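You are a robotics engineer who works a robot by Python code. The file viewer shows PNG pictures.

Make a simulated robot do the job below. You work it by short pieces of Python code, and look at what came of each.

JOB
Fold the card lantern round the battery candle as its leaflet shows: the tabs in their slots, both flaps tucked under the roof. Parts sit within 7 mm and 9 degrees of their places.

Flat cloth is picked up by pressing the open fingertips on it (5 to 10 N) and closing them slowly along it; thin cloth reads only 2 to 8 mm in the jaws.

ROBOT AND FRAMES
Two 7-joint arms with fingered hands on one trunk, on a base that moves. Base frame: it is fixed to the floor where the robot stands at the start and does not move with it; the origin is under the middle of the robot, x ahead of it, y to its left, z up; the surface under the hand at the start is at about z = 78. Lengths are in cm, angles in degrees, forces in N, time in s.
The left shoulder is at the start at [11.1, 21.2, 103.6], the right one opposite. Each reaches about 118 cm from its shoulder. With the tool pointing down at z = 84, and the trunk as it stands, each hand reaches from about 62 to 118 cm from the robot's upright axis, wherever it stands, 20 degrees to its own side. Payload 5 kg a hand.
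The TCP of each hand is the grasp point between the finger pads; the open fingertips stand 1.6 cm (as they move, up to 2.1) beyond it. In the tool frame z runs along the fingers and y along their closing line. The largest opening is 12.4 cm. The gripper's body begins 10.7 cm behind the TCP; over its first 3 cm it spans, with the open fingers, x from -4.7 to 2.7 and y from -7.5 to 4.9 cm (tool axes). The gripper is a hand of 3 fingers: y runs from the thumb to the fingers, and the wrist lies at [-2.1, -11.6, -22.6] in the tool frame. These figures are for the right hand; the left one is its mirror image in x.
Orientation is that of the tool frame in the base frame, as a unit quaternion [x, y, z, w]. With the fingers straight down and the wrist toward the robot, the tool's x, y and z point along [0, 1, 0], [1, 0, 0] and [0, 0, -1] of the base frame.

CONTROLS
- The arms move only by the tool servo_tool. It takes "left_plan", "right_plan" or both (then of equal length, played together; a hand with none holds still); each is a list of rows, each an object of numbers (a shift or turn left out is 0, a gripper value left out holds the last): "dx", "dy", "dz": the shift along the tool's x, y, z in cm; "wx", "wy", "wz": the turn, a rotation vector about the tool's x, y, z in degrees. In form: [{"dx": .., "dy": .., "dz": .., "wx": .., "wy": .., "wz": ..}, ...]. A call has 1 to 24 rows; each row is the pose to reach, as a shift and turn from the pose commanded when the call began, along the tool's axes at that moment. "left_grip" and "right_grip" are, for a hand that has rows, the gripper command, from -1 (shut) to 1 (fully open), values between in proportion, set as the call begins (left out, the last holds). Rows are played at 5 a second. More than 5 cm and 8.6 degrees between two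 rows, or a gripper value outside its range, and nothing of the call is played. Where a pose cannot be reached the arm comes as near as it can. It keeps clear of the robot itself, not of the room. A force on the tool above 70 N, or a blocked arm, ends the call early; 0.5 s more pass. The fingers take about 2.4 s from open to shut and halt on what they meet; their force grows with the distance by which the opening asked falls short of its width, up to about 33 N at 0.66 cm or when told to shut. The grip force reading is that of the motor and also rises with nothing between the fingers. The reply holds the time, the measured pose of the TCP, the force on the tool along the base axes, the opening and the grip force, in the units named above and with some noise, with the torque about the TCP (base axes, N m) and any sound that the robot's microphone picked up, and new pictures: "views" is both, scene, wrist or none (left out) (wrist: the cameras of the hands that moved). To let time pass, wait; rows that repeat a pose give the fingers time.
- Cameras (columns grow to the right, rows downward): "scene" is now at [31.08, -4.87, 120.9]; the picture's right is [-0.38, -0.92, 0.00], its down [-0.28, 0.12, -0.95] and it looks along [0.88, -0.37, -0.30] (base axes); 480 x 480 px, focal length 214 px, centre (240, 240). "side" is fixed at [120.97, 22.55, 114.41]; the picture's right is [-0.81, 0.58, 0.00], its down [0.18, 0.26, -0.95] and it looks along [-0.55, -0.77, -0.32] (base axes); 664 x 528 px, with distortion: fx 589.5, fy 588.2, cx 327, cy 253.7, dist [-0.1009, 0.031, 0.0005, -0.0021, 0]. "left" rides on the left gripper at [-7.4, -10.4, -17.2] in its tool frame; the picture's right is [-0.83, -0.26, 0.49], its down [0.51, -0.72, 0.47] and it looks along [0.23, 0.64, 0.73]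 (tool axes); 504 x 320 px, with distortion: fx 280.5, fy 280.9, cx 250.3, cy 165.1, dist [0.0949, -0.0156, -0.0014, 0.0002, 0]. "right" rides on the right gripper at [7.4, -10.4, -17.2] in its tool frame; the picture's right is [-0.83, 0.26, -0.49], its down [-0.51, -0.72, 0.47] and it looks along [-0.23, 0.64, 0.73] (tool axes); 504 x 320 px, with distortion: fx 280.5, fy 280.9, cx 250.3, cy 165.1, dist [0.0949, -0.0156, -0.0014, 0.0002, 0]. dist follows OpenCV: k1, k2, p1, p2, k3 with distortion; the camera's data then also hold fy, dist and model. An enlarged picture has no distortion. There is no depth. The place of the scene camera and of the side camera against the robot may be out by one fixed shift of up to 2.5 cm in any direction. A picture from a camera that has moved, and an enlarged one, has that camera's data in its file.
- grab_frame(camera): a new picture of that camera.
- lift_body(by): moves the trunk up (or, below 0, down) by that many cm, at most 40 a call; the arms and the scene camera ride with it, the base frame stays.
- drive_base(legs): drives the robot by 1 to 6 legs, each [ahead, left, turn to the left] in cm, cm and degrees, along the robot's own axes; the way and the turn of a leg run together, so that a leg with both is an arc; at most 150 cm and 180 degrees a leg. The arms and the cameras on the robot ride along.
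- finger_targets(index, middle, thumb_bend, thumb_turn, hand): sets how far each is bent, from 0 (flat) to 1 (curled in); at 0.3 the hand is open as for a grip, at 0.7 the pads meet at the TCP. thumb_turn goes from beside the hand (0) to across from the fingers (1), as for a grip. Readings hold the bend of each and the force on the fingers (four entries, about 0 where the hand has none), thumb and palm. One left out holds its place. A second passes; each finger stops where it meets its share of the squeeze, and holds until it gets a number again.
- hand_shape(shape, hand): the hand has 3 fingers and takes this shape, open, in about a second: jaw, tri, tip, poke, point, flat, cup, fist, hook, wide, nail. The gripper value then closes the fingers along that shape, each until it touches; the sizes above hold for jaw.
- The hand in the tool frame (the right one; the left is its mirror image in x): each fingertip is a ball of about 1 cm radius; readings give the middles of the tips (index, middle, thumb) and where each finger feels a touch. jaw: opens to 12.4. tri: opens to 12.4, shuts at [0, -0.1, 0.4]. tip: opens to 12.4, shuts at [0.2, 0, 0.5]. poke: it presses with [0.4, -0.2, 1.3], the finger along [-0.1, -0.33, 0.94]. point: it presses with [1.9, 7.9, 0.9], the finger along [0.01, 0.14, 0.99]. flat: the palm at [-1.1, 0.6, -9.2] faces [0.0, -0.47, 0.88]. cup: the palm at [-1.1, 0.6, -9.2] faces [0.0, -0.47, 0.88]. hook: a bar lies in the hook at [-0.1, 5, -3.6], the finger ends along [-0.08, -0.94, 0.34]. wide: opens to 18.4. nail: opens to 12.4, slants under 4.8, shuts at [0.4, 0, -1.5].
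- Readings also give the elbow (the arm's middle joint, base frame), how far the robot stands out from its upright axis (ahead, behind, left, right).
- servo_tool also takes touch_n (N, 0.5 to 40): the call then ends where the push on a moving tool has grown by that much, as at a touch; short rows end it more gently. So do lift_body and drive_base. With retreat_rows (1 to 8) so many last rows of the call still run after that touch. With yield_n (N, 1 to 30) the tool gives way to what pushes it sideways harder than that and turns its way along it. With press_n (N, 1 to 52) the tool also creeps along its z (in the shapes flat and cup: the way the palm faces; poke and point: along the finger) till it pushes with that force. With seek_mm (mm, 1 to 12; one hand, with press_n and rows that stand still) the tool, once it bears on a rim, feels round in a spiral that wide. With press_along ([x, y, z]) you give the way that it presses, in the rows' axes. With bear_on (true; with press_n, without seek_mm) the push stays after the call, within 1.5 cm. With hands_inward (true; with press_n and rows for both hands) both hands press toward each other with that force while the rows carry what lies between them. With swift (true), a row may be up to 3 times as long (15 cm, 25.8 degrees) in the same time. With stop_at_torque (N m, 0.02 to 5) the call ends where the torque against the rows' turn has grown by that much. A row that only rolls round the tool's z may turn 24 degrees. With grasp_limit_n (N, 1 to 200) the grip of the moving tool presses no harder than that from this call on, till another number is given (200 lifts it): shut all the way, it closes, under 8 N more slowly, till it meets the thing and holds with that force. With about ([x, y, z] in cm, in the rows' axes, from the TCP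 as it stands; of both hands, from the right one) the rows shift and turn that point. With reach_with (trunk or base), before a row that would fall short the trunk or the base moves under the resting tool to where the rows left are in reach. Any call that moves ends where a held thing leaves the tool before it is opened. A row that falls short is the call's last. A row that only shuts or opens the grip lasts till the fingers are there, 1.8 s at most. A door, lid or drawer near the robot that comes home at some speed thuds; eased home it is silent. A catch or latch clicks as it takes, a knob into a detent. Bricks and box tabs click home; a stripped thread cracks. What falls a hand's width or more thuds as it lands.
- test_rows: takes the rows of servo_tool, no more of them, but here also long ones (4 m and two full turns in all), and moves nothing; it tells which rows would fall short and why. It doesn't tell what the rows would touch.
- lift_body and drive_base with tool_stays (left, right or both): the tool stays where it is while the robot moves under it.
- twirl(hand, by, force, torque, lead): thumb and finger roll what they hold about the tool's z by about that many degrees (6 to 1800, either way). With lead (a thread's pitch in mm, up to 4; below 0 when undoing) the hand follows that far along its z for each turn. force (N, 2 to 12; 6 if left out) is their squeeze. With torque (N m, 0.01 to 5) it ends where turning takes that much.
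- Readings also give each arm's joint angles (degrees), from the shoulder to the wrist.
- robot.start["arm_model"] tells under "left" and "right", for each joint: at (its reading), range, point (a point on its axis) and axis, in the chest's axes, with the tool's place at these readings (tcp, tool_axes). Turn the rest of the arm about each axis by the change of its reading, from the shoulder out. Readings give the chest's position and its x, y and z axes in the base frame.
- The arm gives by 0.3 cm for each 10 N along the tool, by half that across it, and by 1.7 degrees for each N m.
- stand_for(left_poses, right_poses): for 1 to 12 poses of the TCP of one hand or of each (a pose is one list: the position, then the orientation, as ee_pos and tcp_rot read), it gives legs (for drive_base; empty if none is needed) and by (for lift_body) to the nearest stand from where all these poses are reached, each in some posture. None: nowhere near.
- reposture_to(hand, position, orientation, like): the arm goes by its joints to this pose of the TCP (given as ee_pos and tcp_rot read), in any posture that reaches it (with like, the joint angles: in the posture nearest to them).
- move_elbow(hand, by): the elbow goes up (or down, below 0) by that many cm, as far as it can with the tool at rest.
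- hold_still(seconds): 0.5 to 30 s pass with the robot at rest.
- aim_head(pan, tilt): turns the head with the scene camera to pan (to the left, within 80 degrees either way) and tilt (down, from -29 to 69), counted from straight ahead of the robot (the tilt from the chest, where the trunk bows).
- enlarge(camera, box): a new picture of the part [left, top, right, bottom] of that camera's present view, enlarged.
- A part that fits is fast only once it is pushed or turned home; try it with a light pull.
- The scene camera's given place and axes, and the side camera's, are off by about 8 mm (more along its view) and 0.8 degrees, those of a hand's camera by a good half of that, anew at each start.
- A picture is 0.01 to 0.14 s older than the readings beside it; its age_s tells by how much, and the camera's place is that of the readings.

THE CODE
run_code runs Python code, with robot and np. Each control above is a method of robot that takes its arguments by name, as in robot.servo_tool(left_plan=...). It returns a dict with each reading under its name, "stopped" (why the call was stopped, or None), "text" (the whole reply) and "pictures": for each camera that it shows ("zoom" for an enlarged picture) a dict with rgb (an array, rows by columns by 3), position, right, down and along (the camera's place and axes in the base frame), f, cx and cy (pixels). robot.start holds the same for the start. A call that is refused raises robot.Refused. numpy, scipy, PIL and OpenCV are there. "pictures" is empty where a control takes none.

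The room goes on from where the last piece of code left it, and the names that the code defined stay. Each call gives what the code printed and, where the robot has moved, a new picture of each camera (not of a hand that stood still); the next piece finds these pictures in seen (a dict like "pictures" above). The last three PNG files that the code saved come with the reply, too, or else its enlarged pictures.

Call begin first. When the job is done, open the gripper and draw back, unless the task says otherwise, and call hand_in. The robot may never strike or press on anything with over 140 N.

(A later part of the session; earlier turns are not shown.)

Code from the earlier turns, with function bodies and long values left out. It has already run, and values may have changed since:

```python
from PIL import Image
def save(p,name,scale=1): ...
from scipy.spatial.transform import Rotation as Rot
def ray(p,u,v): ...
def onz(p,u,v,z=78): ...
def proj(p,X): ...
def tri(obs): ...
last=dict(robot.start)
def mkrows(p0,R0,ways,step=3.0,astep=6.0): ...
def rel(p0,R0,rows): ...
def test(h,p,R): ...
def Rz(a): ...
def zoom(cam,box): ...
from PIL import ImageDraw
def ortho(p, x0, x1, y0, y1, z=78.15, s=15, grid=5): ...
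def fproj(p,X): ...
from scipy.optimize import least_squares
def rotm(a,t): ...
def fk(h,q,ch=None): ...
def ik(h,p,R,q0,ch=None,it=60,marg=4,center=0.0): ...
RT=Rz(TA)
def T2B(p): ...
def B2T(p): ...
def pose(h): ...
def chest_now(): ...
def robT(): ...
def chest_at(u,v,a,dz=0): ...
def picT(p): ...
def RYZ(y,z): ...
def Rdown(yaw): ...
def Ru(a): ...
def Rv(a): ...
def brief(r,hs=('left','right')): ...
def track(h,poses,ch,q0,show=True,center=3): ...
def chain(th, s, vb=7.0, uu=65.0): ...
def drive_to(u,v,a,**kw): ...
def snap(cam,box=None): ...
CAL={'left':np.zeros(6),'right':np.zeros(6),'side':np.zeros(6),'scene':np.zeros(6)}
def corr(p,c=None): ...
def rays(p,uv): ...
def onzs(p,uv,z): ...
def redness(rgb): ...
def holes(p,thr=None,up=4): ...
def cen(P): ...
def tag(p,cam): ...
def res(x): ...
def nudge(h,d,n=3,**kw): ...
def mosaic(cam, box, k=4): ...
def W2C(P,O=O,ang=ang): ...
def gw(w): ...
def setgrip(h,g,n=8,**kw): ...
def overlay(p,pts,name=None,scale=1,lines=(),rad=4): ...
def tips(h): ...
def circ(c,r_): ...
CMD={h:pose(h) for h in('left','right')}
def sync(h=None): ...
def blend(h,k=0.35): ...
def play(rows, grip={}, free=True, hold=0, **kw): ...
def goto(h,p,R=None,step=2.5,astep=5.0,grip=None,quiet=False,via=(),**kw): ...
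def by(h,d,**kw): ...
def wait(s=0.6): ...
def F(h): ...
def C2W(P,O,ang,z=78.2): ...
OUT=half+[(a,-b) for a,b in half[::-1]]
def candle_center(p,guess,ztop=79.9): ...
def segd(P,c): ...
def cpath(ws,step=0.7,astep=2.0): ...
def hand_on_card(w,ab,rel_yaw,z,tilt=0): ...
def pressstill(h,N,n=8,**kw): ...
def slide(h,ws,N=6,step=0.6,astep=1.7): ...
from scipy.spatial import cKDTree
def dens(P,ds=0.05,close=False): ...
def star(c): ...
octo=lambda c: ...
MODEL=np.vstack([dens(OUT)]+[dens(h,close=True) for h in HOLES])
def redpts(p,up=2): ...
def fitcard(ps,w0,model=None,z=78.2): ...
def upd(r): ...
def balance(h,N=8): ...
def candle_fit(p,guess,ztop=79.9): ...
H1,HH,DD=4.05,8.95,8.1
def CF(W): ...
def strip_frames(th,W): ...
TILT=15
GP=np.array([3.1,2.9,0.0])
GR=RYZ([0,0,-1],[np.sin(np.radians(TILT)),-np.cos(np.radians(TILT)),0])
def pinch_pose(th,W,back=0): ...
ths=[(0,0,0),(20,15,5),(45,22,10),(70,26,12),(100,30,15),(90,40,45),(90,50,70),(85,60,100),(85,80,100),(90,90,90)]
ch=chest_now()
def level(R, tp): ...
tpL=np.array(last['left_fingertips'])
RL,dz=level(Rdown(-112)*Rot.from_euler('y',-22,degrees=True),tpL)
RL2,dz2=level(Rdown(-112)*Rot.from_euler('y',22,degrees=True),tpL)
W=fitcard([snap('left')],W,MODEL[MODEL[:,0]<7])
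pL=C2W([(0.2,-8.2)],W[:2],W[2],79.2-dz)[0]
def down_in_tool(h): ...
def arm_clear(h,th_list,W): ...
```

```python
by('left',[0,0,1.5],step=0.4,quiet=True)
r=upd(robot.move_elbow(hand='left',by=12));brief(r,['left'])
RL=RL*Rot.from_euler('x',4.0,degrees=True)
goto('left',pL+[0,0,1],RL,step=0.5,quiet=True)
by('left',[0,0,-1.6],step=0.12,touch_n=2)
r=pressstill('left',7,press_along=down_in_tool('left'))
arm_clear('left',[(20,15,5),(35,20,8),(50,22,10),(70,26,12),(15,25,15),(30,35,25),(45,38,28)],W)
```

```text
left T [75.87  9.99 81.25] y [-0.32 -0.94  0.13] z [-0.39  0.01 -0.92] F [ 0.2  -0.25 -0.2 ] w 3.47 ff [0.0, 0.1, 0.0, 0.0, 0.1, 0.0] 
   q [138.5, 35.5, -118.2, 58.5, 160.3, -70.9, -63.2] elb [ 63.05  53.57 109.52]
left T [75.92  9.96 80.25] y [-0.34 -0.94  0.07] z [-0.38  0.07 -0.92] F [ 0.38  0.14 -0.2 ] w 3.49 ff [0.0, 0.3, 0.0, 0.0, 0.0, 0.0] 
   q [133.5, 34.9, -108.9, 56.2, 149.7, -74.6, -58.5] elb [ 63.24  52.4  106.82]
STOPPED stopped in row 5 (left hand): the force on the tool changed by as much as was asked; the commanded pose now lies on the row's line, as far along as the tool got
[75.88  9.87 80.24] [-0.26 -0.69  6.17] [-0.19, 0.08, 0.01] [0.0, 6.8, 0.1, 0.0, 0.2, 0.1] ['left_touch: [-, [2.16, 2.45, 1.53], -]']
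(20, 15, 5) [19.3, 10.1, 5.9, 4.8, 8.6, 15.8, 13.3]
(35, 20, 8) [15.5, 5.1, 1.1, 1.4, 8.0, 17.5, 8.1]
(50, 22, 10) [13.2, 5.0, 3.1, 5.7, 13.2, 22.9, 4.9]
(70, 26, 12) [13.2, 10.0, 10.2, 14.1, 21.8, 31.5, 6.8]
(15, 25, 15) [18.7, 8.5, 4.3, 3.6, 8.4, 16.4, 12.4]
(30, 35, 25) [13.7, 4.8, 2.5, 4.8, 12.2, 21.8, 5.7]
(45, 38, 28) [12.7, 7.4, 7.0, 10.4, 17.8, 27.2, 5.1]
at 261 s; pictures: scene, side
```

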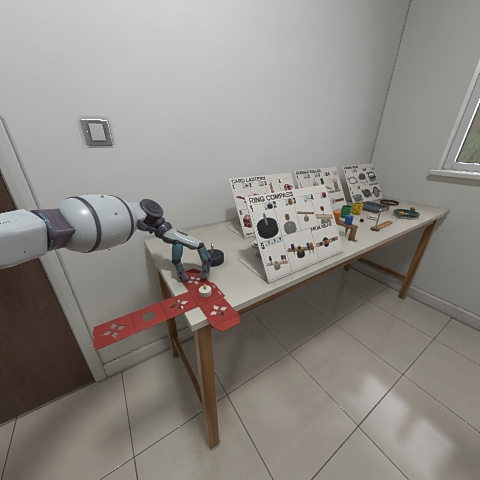

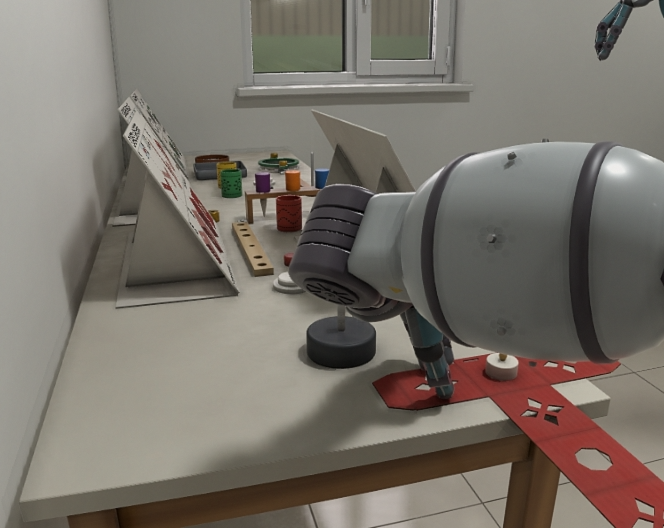

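```python
def balance(h,N=8,da=0.6,n=5,**kw):
    for i in range(n):
        ff=last[h+'_finger forces'];f=ff[0]+ff[1];t=ff[4]
        if abs(f-t)<0.4*(f+t):break
        CM=CMD[h];r=play({h:[(CM[0],CM[1]*Rot.from_euler('x',da*np.sign(t-f),degrees=True))]*6},press_n=N,press_along=down_in_tool(h),**kw);print('bal',last[h+'_finger forces'])
balance('left',7)
r=pressstill('left',7,press_along=down_in_tool('left'),bear_on=True)
arm_clear('left',[(14,35,28),(25,42,40),(40,42,40)],W)
ch=chest_now()
ths=[(0,0,0),(6,20,10),(14,35,28),(25,42,40),(60,42,40),(100,42,40),(90,50,70),(85,60,100),(85,80,100),(90,90,90)]
o2=track('right',[pinch_pose((0,0,0),W,10)]+[pinch_pose(t,W) for t in ths],ch,[135,15,-115,120,20,-60,-80],center=2)
def repost(h,p,R,like=None):
    kw={} if like is None else {'like':[float(v) for v in like]}
    r=upd(robot.reposture_to(hand=h,position=[float(v) for v in T2B(p)],orientation=[float(v) for v in (RT*R).as_quat()],**kw));sync(h);brief(r,[h]);return r
goto('right',[25,-10,105],Rdown(-10),grip=gw(4))
```

```text
bal [0.1, 6.2, 0.0, 0.0, 0.5, 0.0]
bal [0.0, 4.0, 0.0, 0.1, 3.3, 0.1]
[75.82  9.93 80.23] [0.49 0.55 7.15] [-0.06, -0.03, 0.03] [0.0, 4.1, 0.0, 0.0, 2.8, 0.0] ['left_touch: [-, [2.21, 2.54, 1.49], [0.83, -3.18, 1.52]]']
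(14, 35, 28) [16.0, 6.0, 2.5, 3.3, 9.7, 18.9, 8.7]
(25, 42, 40) [13.1, 5.9, 4.7, 7.7, 15.2, 24.8, 4.9]
(40, 42, 40) [12.9, 8.1, 7.3, 10.4, 17.7, 27.1, 5.4]
[55.4 31.7 78.1] q [ 127.   17. -111.  130.   20.  -60.  -93.] err 0.00 elb [ 21. -13. 102.] wr [33. 28. 90.]
[65.1 34.2 78.1] q [ 123.   10. -104.  116.   26.  -56. -102.] err 0.00 elb [25. -9. 99.] wr [43. 31. 90.]
[65.1 32.7 84.4] q [112.  20. -90. 117.  27. -35. -91.] err 0.00 elb [ 17. -13.  91.] wr [43. 23. 92.]
[65.1 28.7 89.4] q [ 93.  24. -72. 115.  28. -12. -77.] err 0.00 elb [ 10. -12.  79.] wr [43. 17. 88.]
[65.  24.4 92.3] q [ 78.  21. -58. 113.  31.  -1. -68.] err 0.00 elb [ 6. -6. 70.] wr [43. 15. 85.]
[64.9 14.4 95.7] q [ 66.  14. -41. 111.  43.   6. -58.] err 0.00 elb [ 4.  2. 64.] wr [42. 11. 84.]
[64.7  3.  91.8] q [ 54.  -1. -22. 108.  59.   6. -53.] err 0.00 elb [ 4. 16. 59.] wr [42.  7. 80.]
[64.8  5.1 90.7] q [ 55.  -1. -31. 112. 114.  29. -88.] err 0.00 elb [ 5. 16. 59.] wr [43. 14. 83.]
[64.8  6.9 88.9] q [ 57.  -4. -35. 115. 132.  55. -80.] err 0.00 elb [ 8. 18. 60.] wr [43. 19. 87.]
[64.8  6.7 86. ] q [ 58.  -4. -34. 116. 142.  66. -70.] err 0.00 elb [ 8. 17. 61.] wr [43. 19. 89.]
[64.8  5.9 84. ] q [ 58.  -2. -34. 115. 146.  67. -66.] err 0.00 elb [ 8. 16. 61.] wr [43. 18. 88.]
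right T [ 24.72  -9.98 104.95] y [ 0.98 -0.17  0.  ] z [ 0.  0. -1.] F [-0.08  0.5   0.1 ] w 3.87 ff [0.1, 0.0, 0.0, 0.0, 0.1, 0.0] 
   q [17.2, 107.6, 47.1, 128.0, 103.2, -64.5, 25.9] elb [-30.08 -16.95 119.13]
at 269 s; pictures: scene, right, side
```

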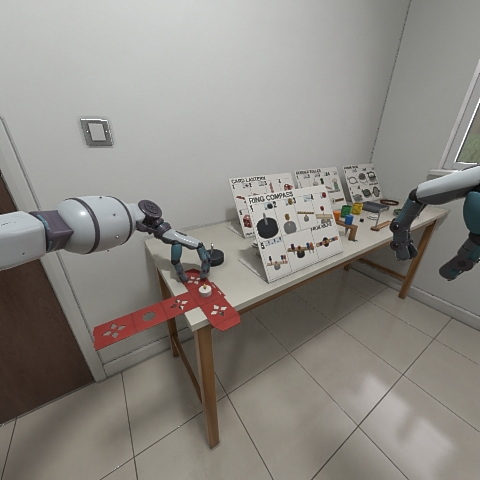

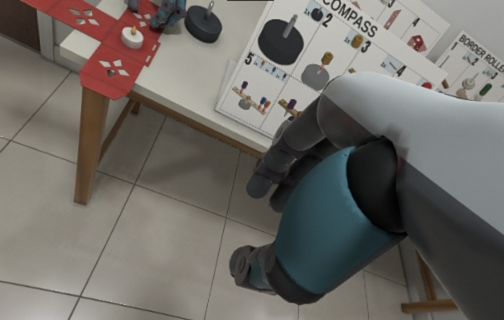

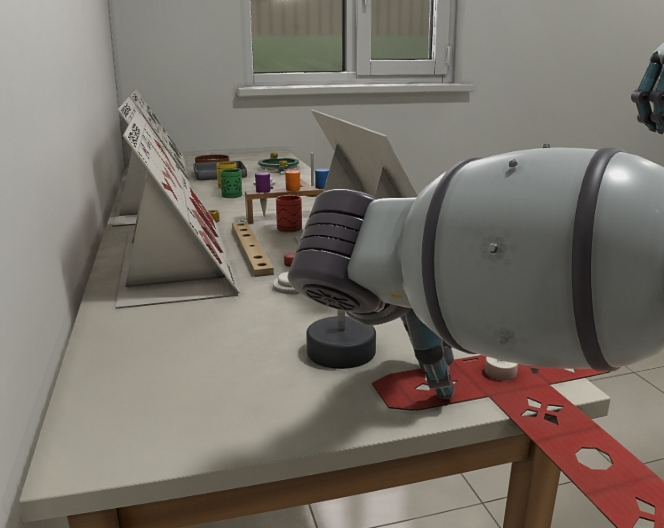

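```python
ps,Rs=pinch_pose((0,0,0),W,10)
q,e,_=ik('right',np.array([50,20,92.]),Rs,[127,17,-111,130,20,-60,-93],center=2);print(q,e)
r=repost('right',[50,20,92],Rs,q)
goto('right',ps+[0,0,4],Rs)
def testp(h,poses):
    r=robot.test_rows(**{h+'_plan':rel(*CMD[h],poses)});print(r['text']);return r
testp('right',[pinch_pose(t,W) for t in ths])
```

```text
[ 136.66   38.47  -99.39  140.     42.16  -53.7  -110.34] 0.18322770186288648
right T [49.93 20.06 92.15] y [-0. -0. -1.] z [ 0.97  0.24 -0.  ] F [-0.2  -0.92 -0.8 ] w 3.87 ff [0.0, 0.0, 0.0, 0.1, 0.0, 0.0] 
   q [135.0, 38.5, -98.0, 140.3, 41.9, -55.2, -111.0] elb [  5.56 -21.56 108.91]
right T [55.54 31.71 82.13] y [ 0.01  0.   -1.  ] z [0.97 0.26 0.01] F [ 0.16 -0.15 -0.6 ] w 3.87 ff [0.0, 0.1, 0.0, 0.0, 0.0, 0.0] 
   q [123.2, 19.0, -102.0, 131.4, 25.1, -63.6, -101.5] elb [ 19.85 -13.81  99.53]
right hand would fall short: row 6, 7 (row 6: joint 3, 7 at its end (1 is at the shoulder); short by 1.4 cm and 37.0 degrees; another posture of the arm reaches the last pose; with reach_with the robot looks for a place from which the rows are in reach)
right fingertips at the last pose, as now bent (base frame): [[62.5, -19.6, 84.4], [61.9, -19.4, 82.2], [64.4, -13.8, 83.7]]
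at 278 s; pictures: scene, right, side
```

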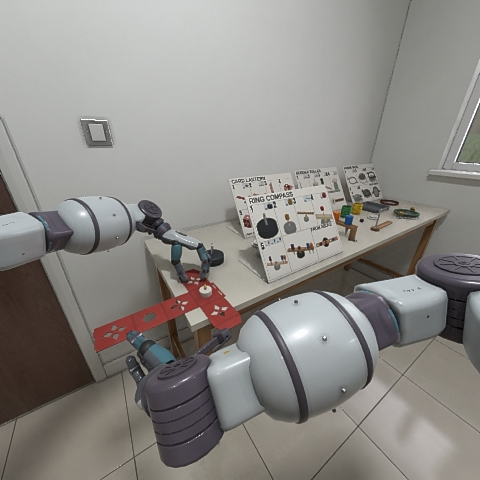

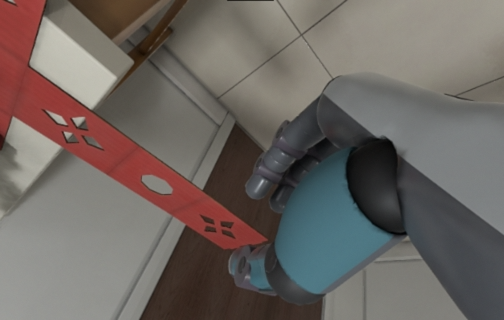

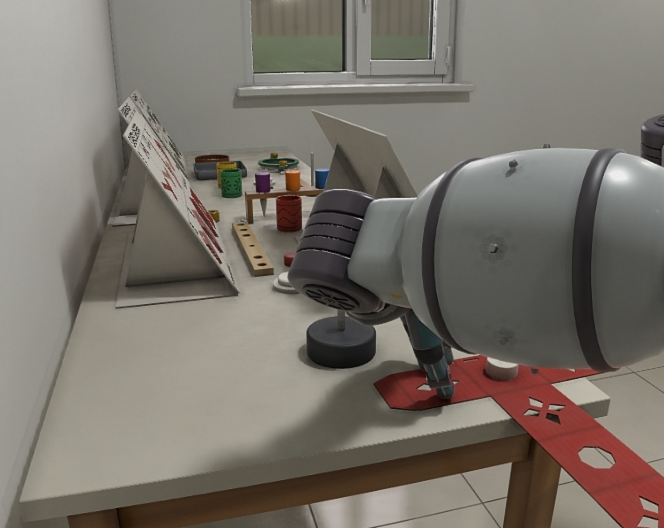

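```python
calR=[]
wait();calR.append(snap('right'))
goto('right',[52,25,98],Rs,quiet=True);wait();calR.append(snap('right'))
q,e,_=ik('right',np.array([52,25,98.]),Rs,[110,25,-85,135,-150,60,70],center=0);print(q,e)
r=repost('right',[52,25,98],Rs,q)
wait();calR.append(snap('right'))
testp('right',[(ps+[0,0,4],Rs),(ps,Rs)]+[pinch_pose(t,W) for t in ths])
```

```text
[ 126.61   29.99  -80.35  137.85 -130.2    68.96   63.1 ] 6.389162515225997e-05
right T [52.07 25.01 98.01] y [ 0.01  0.   -1.  ] z [0.97 0.25 0.01] F [ 0.08 -0.5  -0.1 ] w 3.87 ff [0.0, 0.0, 0.1, 0.1, 0.1, 0.0] 
   q [122.8, 29.4, -77.0, 138.0, -130.8, 71.6, 60.9] elb [ 12.62 -18.5  101.09]
right hand would fall short: row 8, 9, 10 (row 8: joint 3, 5 at its end (1 is at the shoulder); short by 2.2 cm and 52.0 degrees; another posture of the arm reaches the last pose; with reach_with the robot looks for a place from which the rows are in reach)
right fingertips at the last pose, as now bent (base frame): [[62.3, -19.6, 84.5], [61.8, -19.4, 82.3], [64.2, -13.8, 83.8]]
at 288 s; pictures: scene, right, side
```

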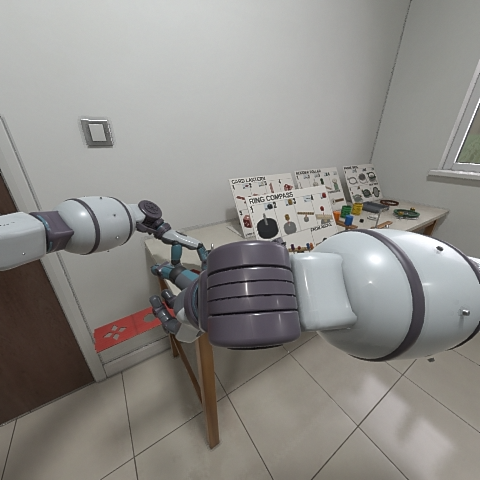

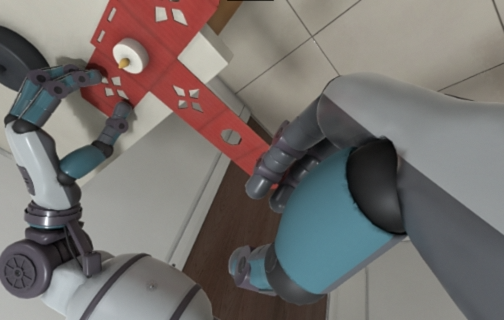

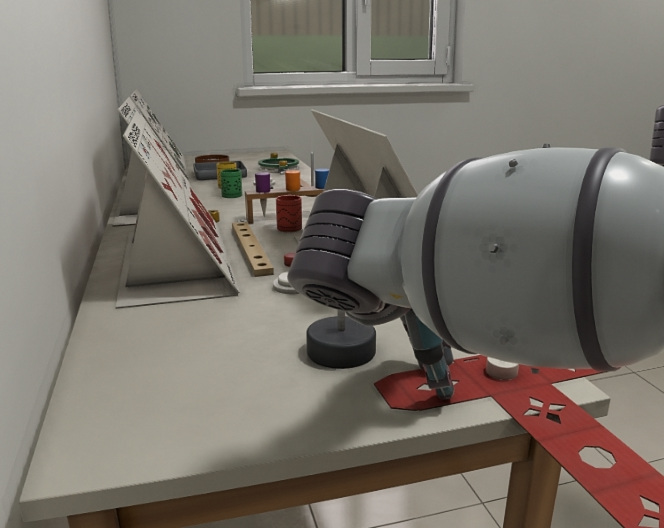

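```python
def rel(p0,R0,rows):
    out=[];prev=np.zeros(3)
    for p,R in rows:
        d=R0.inv().apply(np.array(p,float)-p0);w=np.degrees((R0.inv()*R).as_rotvec());n=np.linalg.norm(w)
        if n>1e-6:
            w2=w-360*w/n
            if np.linalg.norm(w2-prev)<np.linalg.norm(w-prev):w=w2
        prev=w
        out.append(dict(zip(['dx','dy','dz','wx','wy','wz'],[float(x) for x in list(d)+list(w)])))
    return out
testp('right',[(ps+[0,0,4],Rs),(ps,Rs)]+[pinch_pose(t,W) for t in ths])
MB=MODEL[(MODEL[:,0]<8)&(MODEL[:,1]<9)]
def calib(cam,ps,W,model,c0,prior=0.5,tipobs=()):
    tree=cKDTree(model);U=[redpts(p) for p in ps];c=np.array(c0,float)
    U=[u[tree.query(W2C(onzs(corr(p,c),u,78.2),W[:2],W[2]))[0]<2.5][::3] for p,u in zip(ps,U)]
    def f(c,sc): return np.concatenate([tree.query(W2C(onzs(corr(p,c),u,78.2),W[:2],W[2]))[0] for p,u in zip(ps,U)])
    for sc in(0.8,0.3,0.1):
        c=least_squares(lambda c:np.r_[np.sqrt(np.log1p((f(c,sc)/sc)**2))*0.3,c/prior],c,diff_step=1e-3,x_scale=1.0).x
    d=f(c,1);print(cam,c,(d<0.15).mean(),len(d));return c
for p in calR:
    fitcard([p],W,MB)
zr=snap('right',[200,130,340,310]);overlay(zr,tips('right'),'a.png',2)
```

```text
every row is in reach
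right fingertips at the last pose, as now bent (base frame): [[62.3, -19.6, 84.5], [61.8, -19.4, 82.3], [64.2, -13.8, 83.8]]
card [69.09 10.61 97.57] inl 0.26 n 454
card [67.84  9.82 90.85] inl 0.45 n 766
card [67.87  9.75 91.28] inl 0.44 n 767
at 288 s; pictures: scene, side, a.png
```

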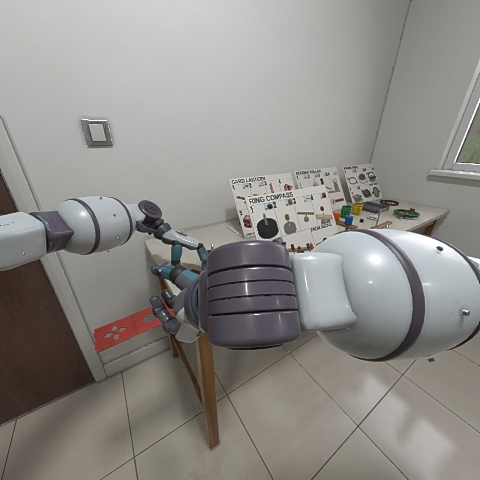

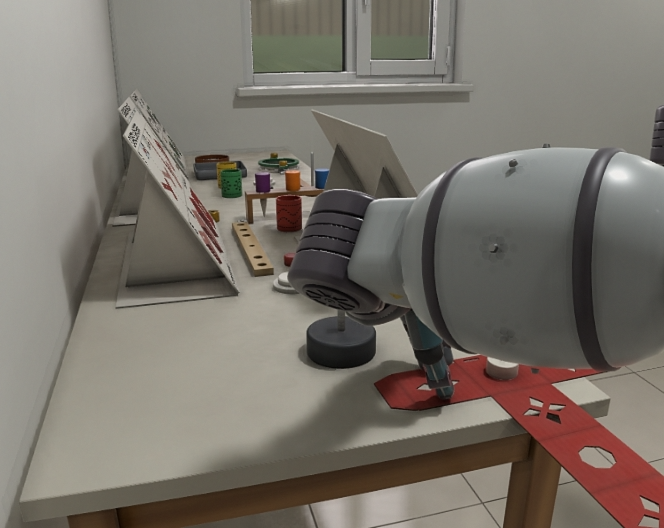

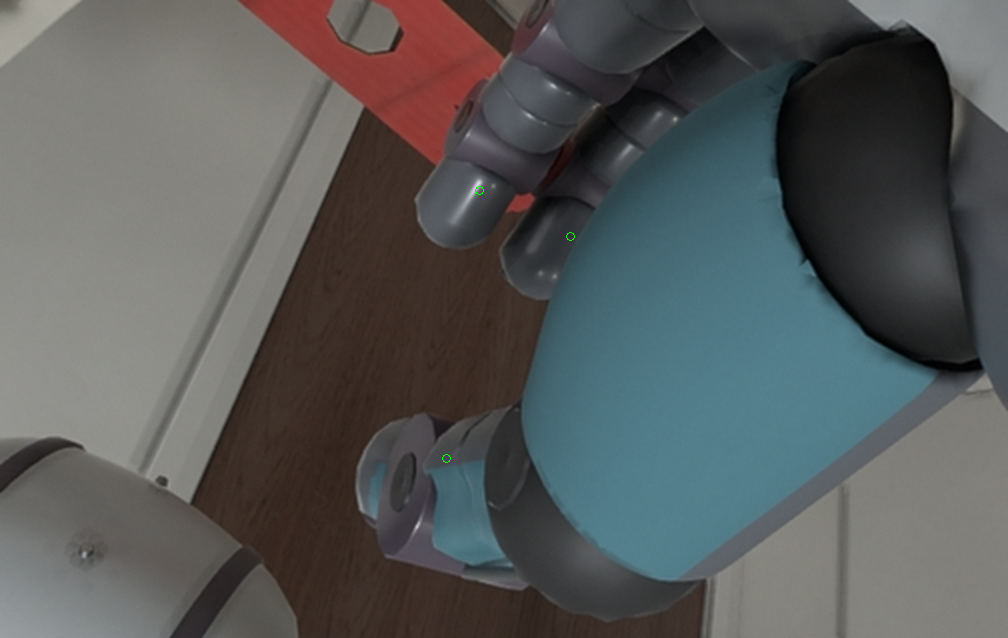

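```python
zl=snap('left');Wl=fitcard([zl],W,MB)
Ws=fitcard([snap('side',[360,340,664,528])],W,MB)
W=(Wl+Ws)/2
tipobs=[(zr,np.array([459,205])/2,tips('right')[0]),(zr,np.array([541,257])/2,tips('right')[1])]
calR.append(snap('right',[60,0,260,130]))
goto('right',[55,22,94],Ru(35)*Rs,quiet=True);wait();calR.append(snap('right'))
goto('right',[55,14,94],Ru(80)*Rs,quiet=True);wait();calR.append(snap('right'))
def calib(cam,ps,W,model,c0,prior,tipobs=()):
    tree=cKDTree(model);U=[redpts(p) for p in ps];c=np.array(c0,float)
    U=[u[tree.query(W2C(onzs(corr(p,c),u,78.2),W[:2],W[2]))[0]<2.0][::3] for p,u in zip(ps,U)]
    def f(c): return np.concatenate([tree.query(W2C(onzs(corr(p,c),u,78.2),W[:2],W[2]))[0] for p,u in zip(ps,U)])
    def g(c): return np.concatenate([[0]]+[(fproj(corr(p,c),X)[0]-uv)/p['f']*25/0.02 for p,uv,X in tipobs])
    for sc in(0.8,0.3,0.1):
        c=least_squares(lambda c:np.r_[np.sqrt(np.log1p((f(c)/sc)**2))*0.5,c/prior,g(c)],c+1e-3,diff_step=None,x_scale=1.0).x
    d=f(c);print(cam,c,(d<0.15).mean(),len(d),g(c)*0.02);return c
CAL['right']=calib('right',calR[1:],W,MB,np.zeros(6),0.5,tipobs)
for p in calR: fitcard([p],W,MB)
overlay(calR[-2],tips('right'),'a.png',2,[C2W(dens(OUT,1),W[:2],W[2])])
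overlay(calR[0],[],'b.png',2,[C2W(dens(OUT,1),W[:2],W[2])])
```

```text
card [67.35  9.63 90.33] inl 0.54 n 1435
card [67.14  9.8  90.54] inl 0.44 n 1682
right [-0.13 -0.08 -0.16 -0.72 -0.47  0.14] 0.5276946107784432 2672 [ 0.   -0.12  0.12  0.05 -0.11]
card [67.41  9.5  90.51] inl 0.55 n 455
card [67.32  9.76 90.53] inl 0.56 n 760
card [67.27  9.68 90.6 ] inl 0.55 n 761
card [67.27  9.71 90.51] inl 0.57 n 2000
card [67.22  9.43 90.53] inl 0.56 n 797
card [67.44  9.66 92.06] inl 0.46 n 441
at 294 s; pictures: scene, right, side, a.png, b.png
```

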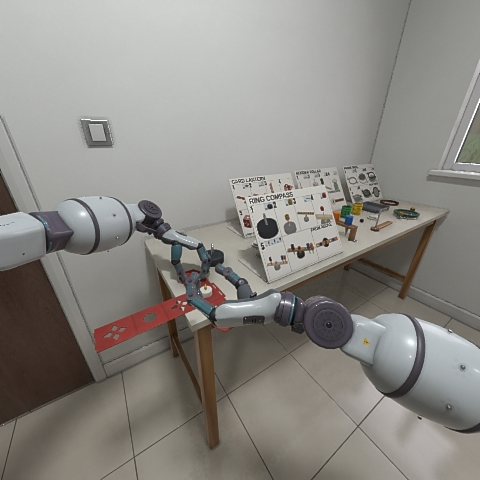

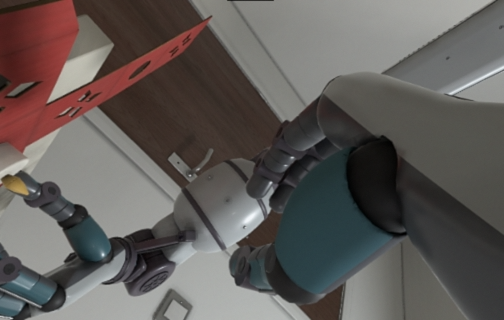

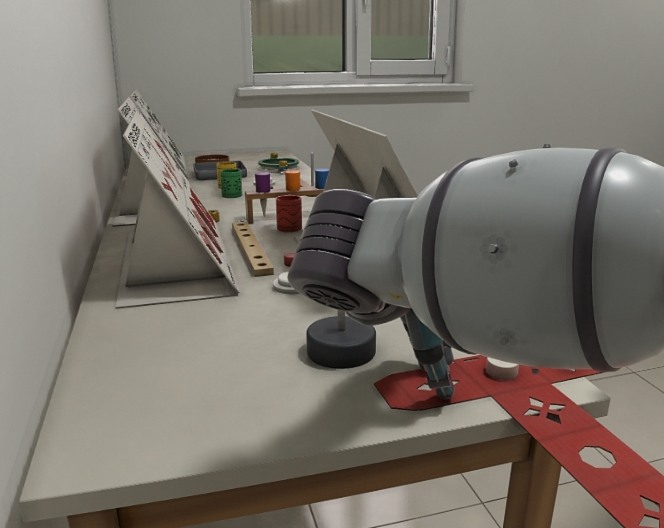

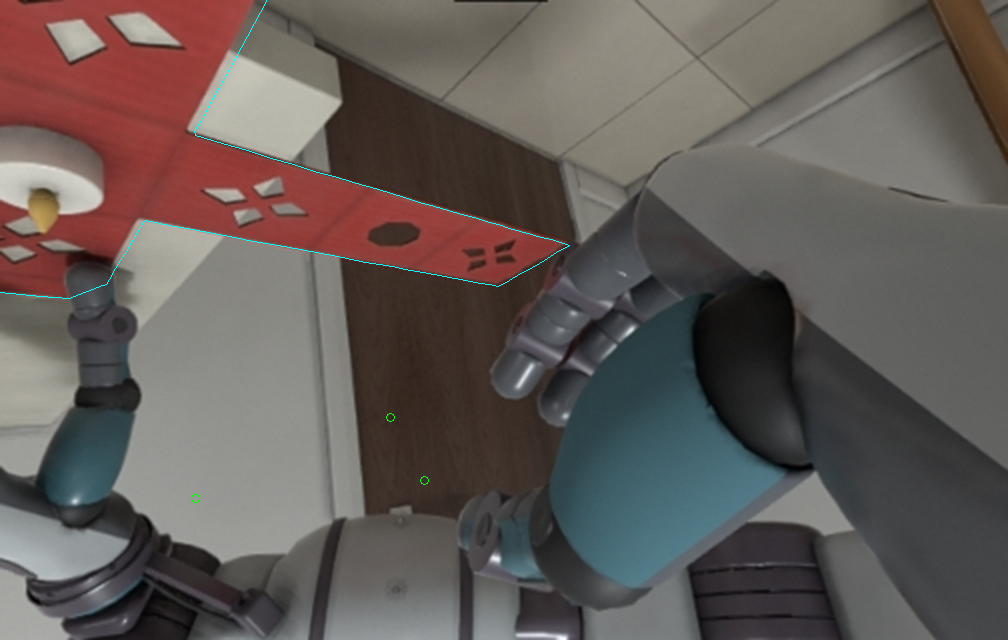

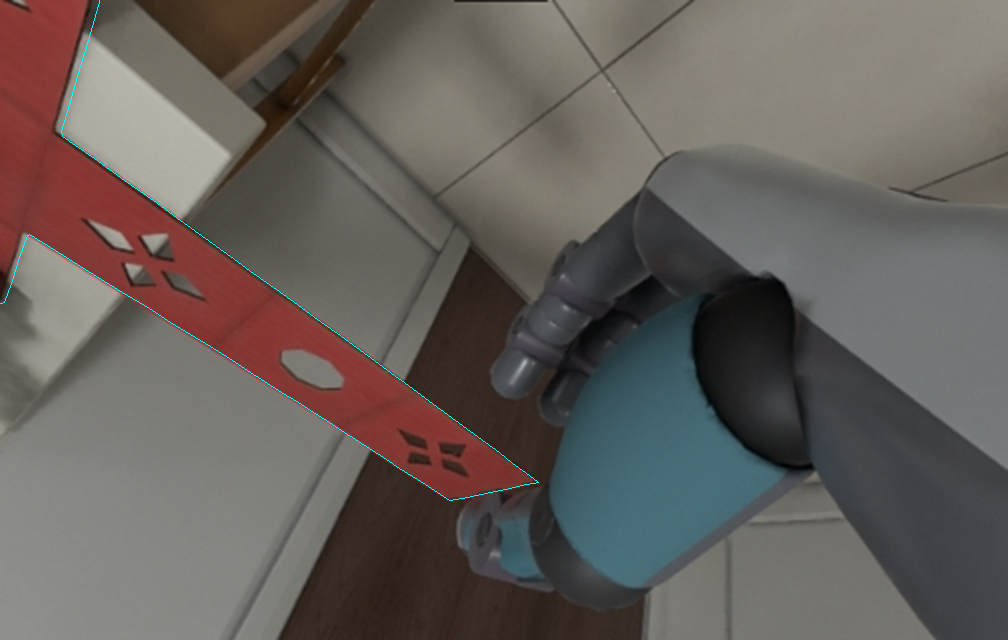

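```python
W=np.array([67.28,9.68,90.5])
ps,Rs=pinch_pose((0,0,0),W,9)
goto('right',[55,26,92],Rs,quiet=True)
goto('right',ps,Rs,step=2)
goto('right',*pinch_pose((0,0,0),W),step=1,hold=3)
z=snap('right',[130,120,330,310]);overlay(z,tips('right'),'a.png',2,[C2W(dens(OUT,1),W[:2],W[2])])
print(tips('right'),W2C(tips('right'),W[:2],W[2]),last['left_finger forces'])
```

```text
right T [55.38 31.45 78.07] y [-0.01  0.01 -1.  ] z [ 0.96  0.27 -0.  ] F [-0.58 -0.74 -1.1 ] w 3.87 ff [0.0, 0.2, 0.0, 0.1, 0.0, 0.1] 
   q [103.5, 21.8, -89.7, 130.0, -157.7, 67.3, 60.5] elb [ 14.69 -12.64  85.37]
right T [64.04 33.91 78.16] y [ 0.  0. -1.] z [0.96 0.26 0.  ] F [-0.22  0.03  0.  ] w 3.87 ff [0.1, 0.0, 0.0, 0.1, 0.0, 0.0] 
   q [105.1, 13.7, -88.5, 117.1, -154.8, 63.4, 57.9] elb [20.19 -8.64 86.06]
[[64.83 33.26 75.23]
 [64.02 35.47 75.16]
 [64.45 34.02 81.24]] [[23.6   2.25]
 [25.82  3.03]
 [24.36  2.62]] [0.0, 3.0, 0.0, 0.0, 5.1, 0.0]
at 302 s; pictures: scene, right, side, a.png
```

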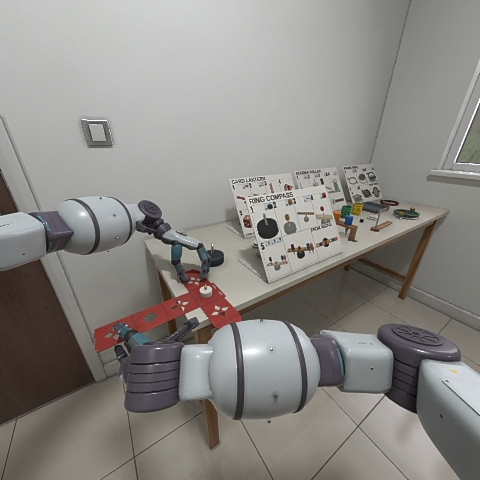

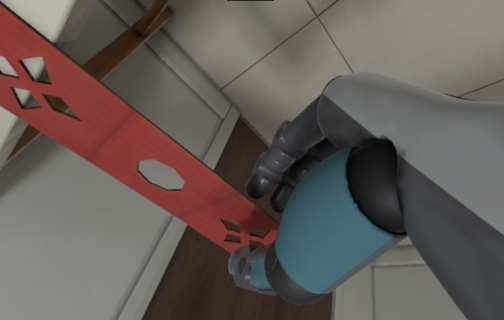

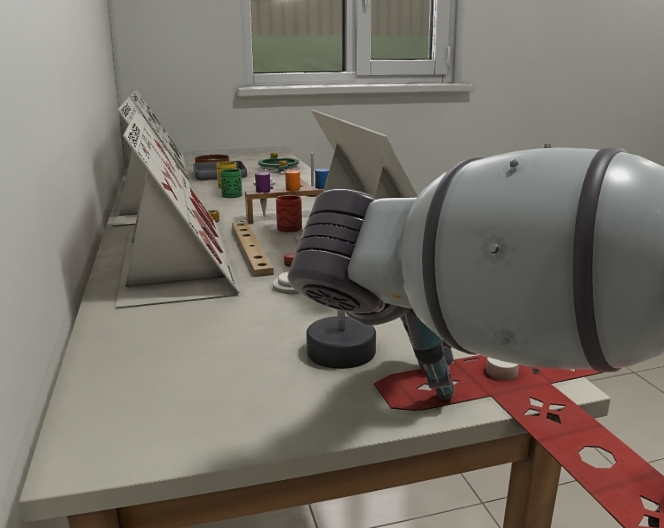

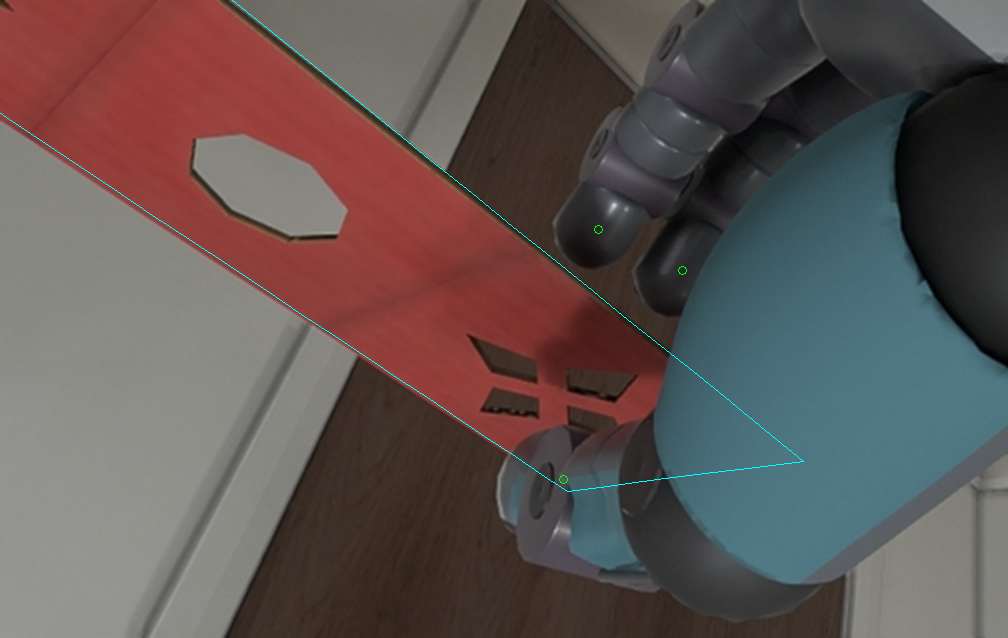

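```python
by('right',[0.3,0,0],quiet=True)
r=setgrip('right',-1,n=12,grasp_limit_n=12);brief(r);print(last['right_fingertips'],last['right_torque'],last['right_grip_force'],[l for l in r['text'].split('\n') if 'touch' in l])
z=snap('right',[130,120,330,310]);overlay(z,tips('right'),'a.png',2,[C2W(dens(OUT,1),W[:2],W[2])])
```

```text
left T [76.02  9.97 80.26] y [-0.33 -0.94  0.09] z [-0.39  0.05 -0.92] F [ 0.21 -0.88  8.  ] w 3.37 ff [0.0, 1.9, 0.0, 0.1, 5.8, 0.1] 
   q [132.4, 35.6, -107.5, 56.3, 149.8, -74.2, -58.7] elb [ 63.03  53.16 106.55]
right T [64.52 33.89 78.18] y [-0.  0. -1.] z [ 0.97  0.26 -0.  ] F [ 0.17 -0.47 -0.8 ] w 0.0 ff [8.0, 3.1, 0.0, 0.0, 11.1, 0.0] 
   q [105.7, 13.5, -89.0, 116.7, -154.6, 63.0, 58.4] elb [20.74 -8.72 86.41]
[[0.97, 0.56, 0.48], [-1.65, 0.65, 0.48], [-0.01, -1.06, 0.36]] [0.0, -0.03, 0.02] 12.1 ['left_touch: [-, [2.04, 2.49, 1.54], [0.89, -3.08, 1.63]]', 'right_touch: [[0.9, -0.1, 0.58], [-1.6, -0.03, 0.51], [-0.01, -0.16, 0.33]]']
at 307 s; pictures: scene, right, side, a.png
```

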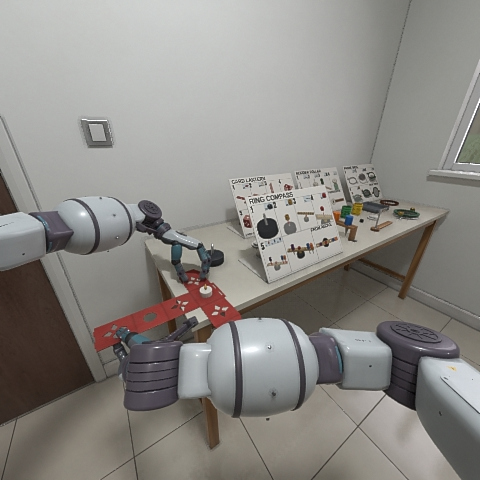

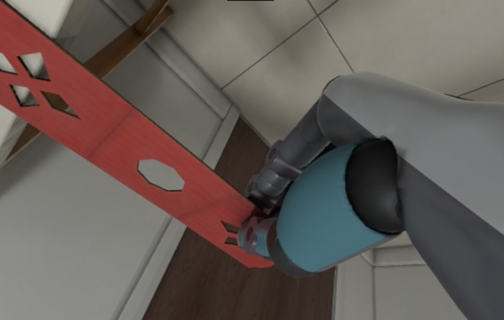

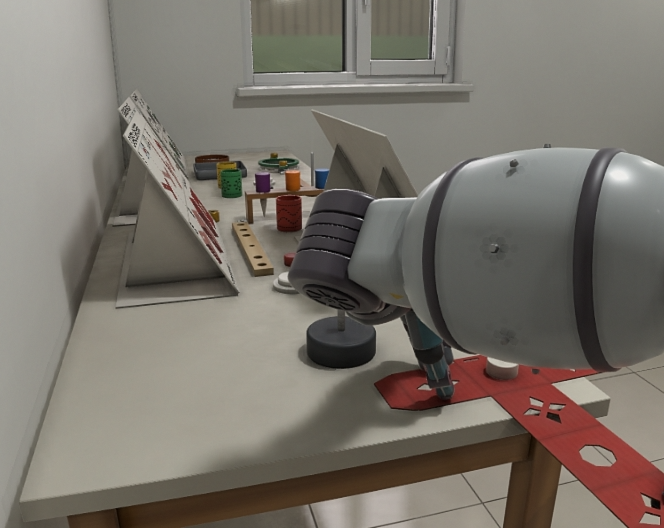

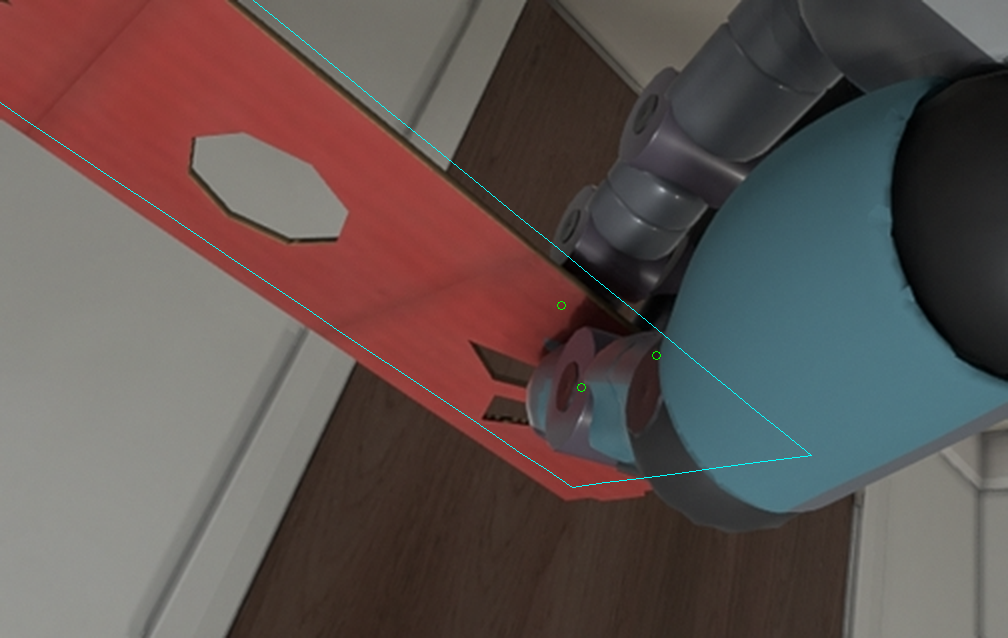

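```python
GP=np.array([3.1,2.7,-0.08])
TH=np.zeros(3)
def foldrows(t0,t1,da=2.5):
    t0,t1=np.array(t0,float),np.array(t1,float)
    pa,pb=pinch_pose(t0,W)[0],pinch_pose(t1,W)[0]
    n=int(np.ceil(max(abs((t1-t0).sum())/da,np.abs(t1-t0).max()/da,np.linalg.norm(pa-pb)/0.8)))
    return [pinch_pose(t0+(t1-t0)*i/n,W) for i in range(1,n+1)]
def fold(t1,da=2.5,**kw):
    global TH
    r=play({'right':foldrows(TH,t1,da)},hold=3,free=False,**kw)
    print(t1,'pos',pose('right')[0],'err',pose('right')[0]-pinch_pose(t1,W)[0],'F',F('right'),'tq',B2T(last['right_torque']),'ff',last['right_finger forces'],'L',last['left_finger forces'],'q',last['right_joint angles'],r['stopped'])
    if not r['stopped']: TH=np.array(t1,float)
    return r
def strip_lines(th,W):
    L=[]
    for (p,R),l in zip(strip_frames(th,W),[HH,DD,8.85]): L.append(p+R.apply(dens([(0,-4.1,0),(l,-4.1,0),(l,4.1,0),(0,4.1,0),(0,-4.1,0)],1)))
    return L+[C2W(dens(OUT[:11],1),W[:2],W[2]),C2W(dens(OUT[-11:],1),W[:2],W[2])]
r=fold((6,20,10))
overlay(snap('right'),[],'a.png',2,strip_lines(TH,W));overlay(snap('left'),[],'b.png',2,strip_lines(TH,W))
```

```text
(6, 20, 10) pos [64.34 32.56 84.38] err [-0.04  0.12  0.04] F [-0.9   1.5   0.35] tq [0.01 0.04 0.02] ff [8.0, 3.7, 0.0, 0.1, 11.1, 0.0] L [0.0, 3.2, 0.0, 0.1, 4.1, 0.1] q [96.9, 19.7, -75.7, 118.0, -143.4, 41.9, 66.7] None
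at 311 s; pictures: scene, right, side, a.png, b.png
```

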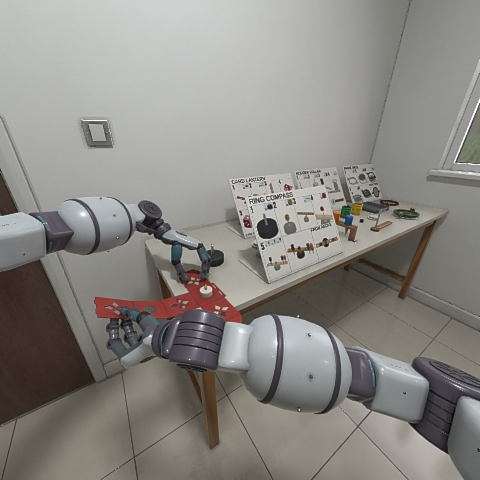

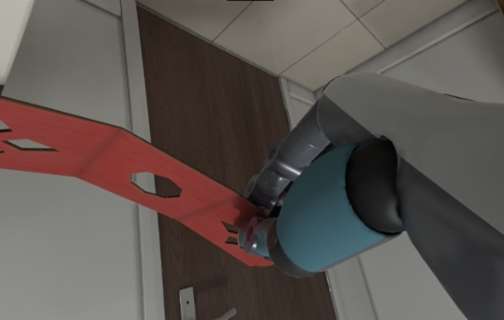

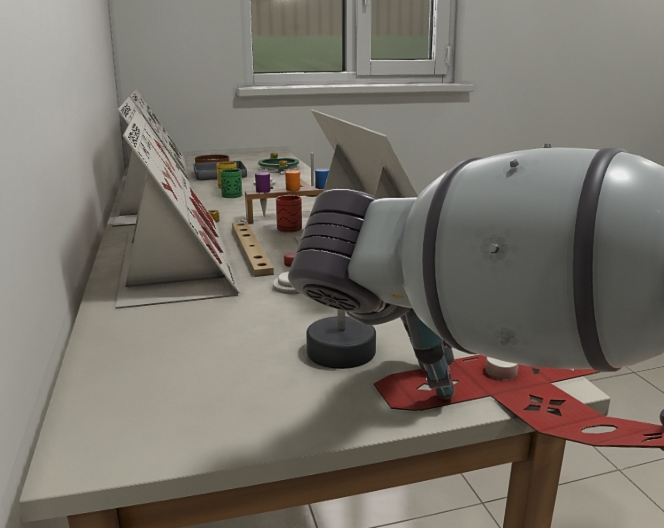

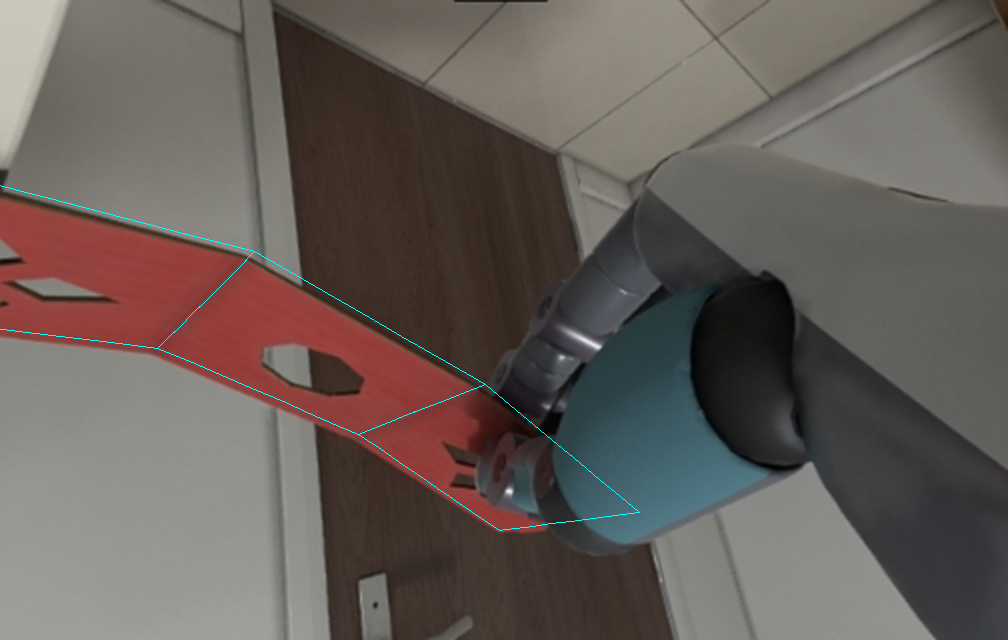

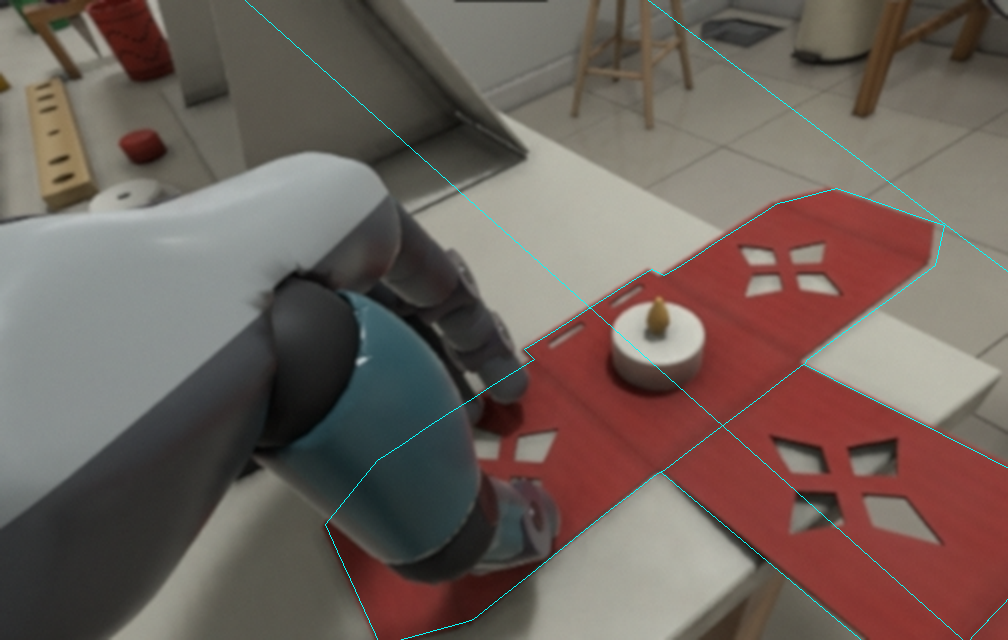

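```python
def overlay(p,pts=(),name=None,scale=1,lines=(),rad=4):
    pc=corr(p);im=Image.fromarray(p['rgb']).resize((int(p['rgb'].shape[1]*scale),int(p['rgb'].shape[0]*scale)),Image.LANCZOS);d=ImageDraw.Draw(im)
    if len(pts):
        for u,v in (fproj(pc,pts)+.5)*scale: d.ellipse([u-rad,v-rad,u+rad,v+rad],outline='lime')
    for L in lines:
        q=fproj(pc,L)
        for a,b in zip(q[:-1],q[1:]):
            if a[0]!=-1000 and b[0]!=-1000: d.line([tuple((a+.5)*scale),tuple((b+.5)*scale)],fill='cyan')
    if name: im.save(name)
    return im
for t in [(13,36,30),(22,43,42),(45,43,42)]:
    r=fold(t)
    if r['stopped'] or np.linalg.norm(F('right'))>5:break
overlay(snap('right'),[],'a.png',2,strip_lines(TH,W));overlay(snap('left'),[],'b.png',2,strip_lines(TH,W))
```

```text
(13, 36, 30) pos [64.24 28.39 89.28] err [-0.17 -0.02  0.03] F [ 0.09 -0.23 -0.01] tq [-0.04  0.01 -0.05] ff [6.5, 4.7, 0.1, 0.0, 11.5, 0.0] L [0.1, 3.4, 0.0, 0.0, 3.6, 0.0] q [85.5, 22.9, -65.1, 115.4, -129.1, 14.5, 76.5] None
(22, 43, 42) pos [64.41 24.53 91.88] err [-0.03 -0.07  0.1 ] F [-0.29 -0.44  0.13] tq [-0.01  0.01  0.02] ff [7.1, 4.8, 0.0, 0.1, 11.9, 0.1] L [0.0, 3.7, 0.1, 0.1, 3.2, 0.0] q [79.7, 22.6, -60.7, 113.4, -117.5, -1.9, 82.3] None
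(45, 43, 42) pos [64.49 18.42 95.03] err [-0.01  0.03  0.08] F [ 0.41  0.05 -0.33] tq [-0.07  0.03  0.  ] ff [6.5, 4.7, 0.0, 0.1, 11.6, 0.0] L [0.0, 2.8, 0.0, 0.0, 4.3, 0.0] q [75.7, 22.0, -54.3, 112.5, -111.9, -11.0, 93.6] None
at 321 s; pictures: scene, right, side, a.png, b.png
```

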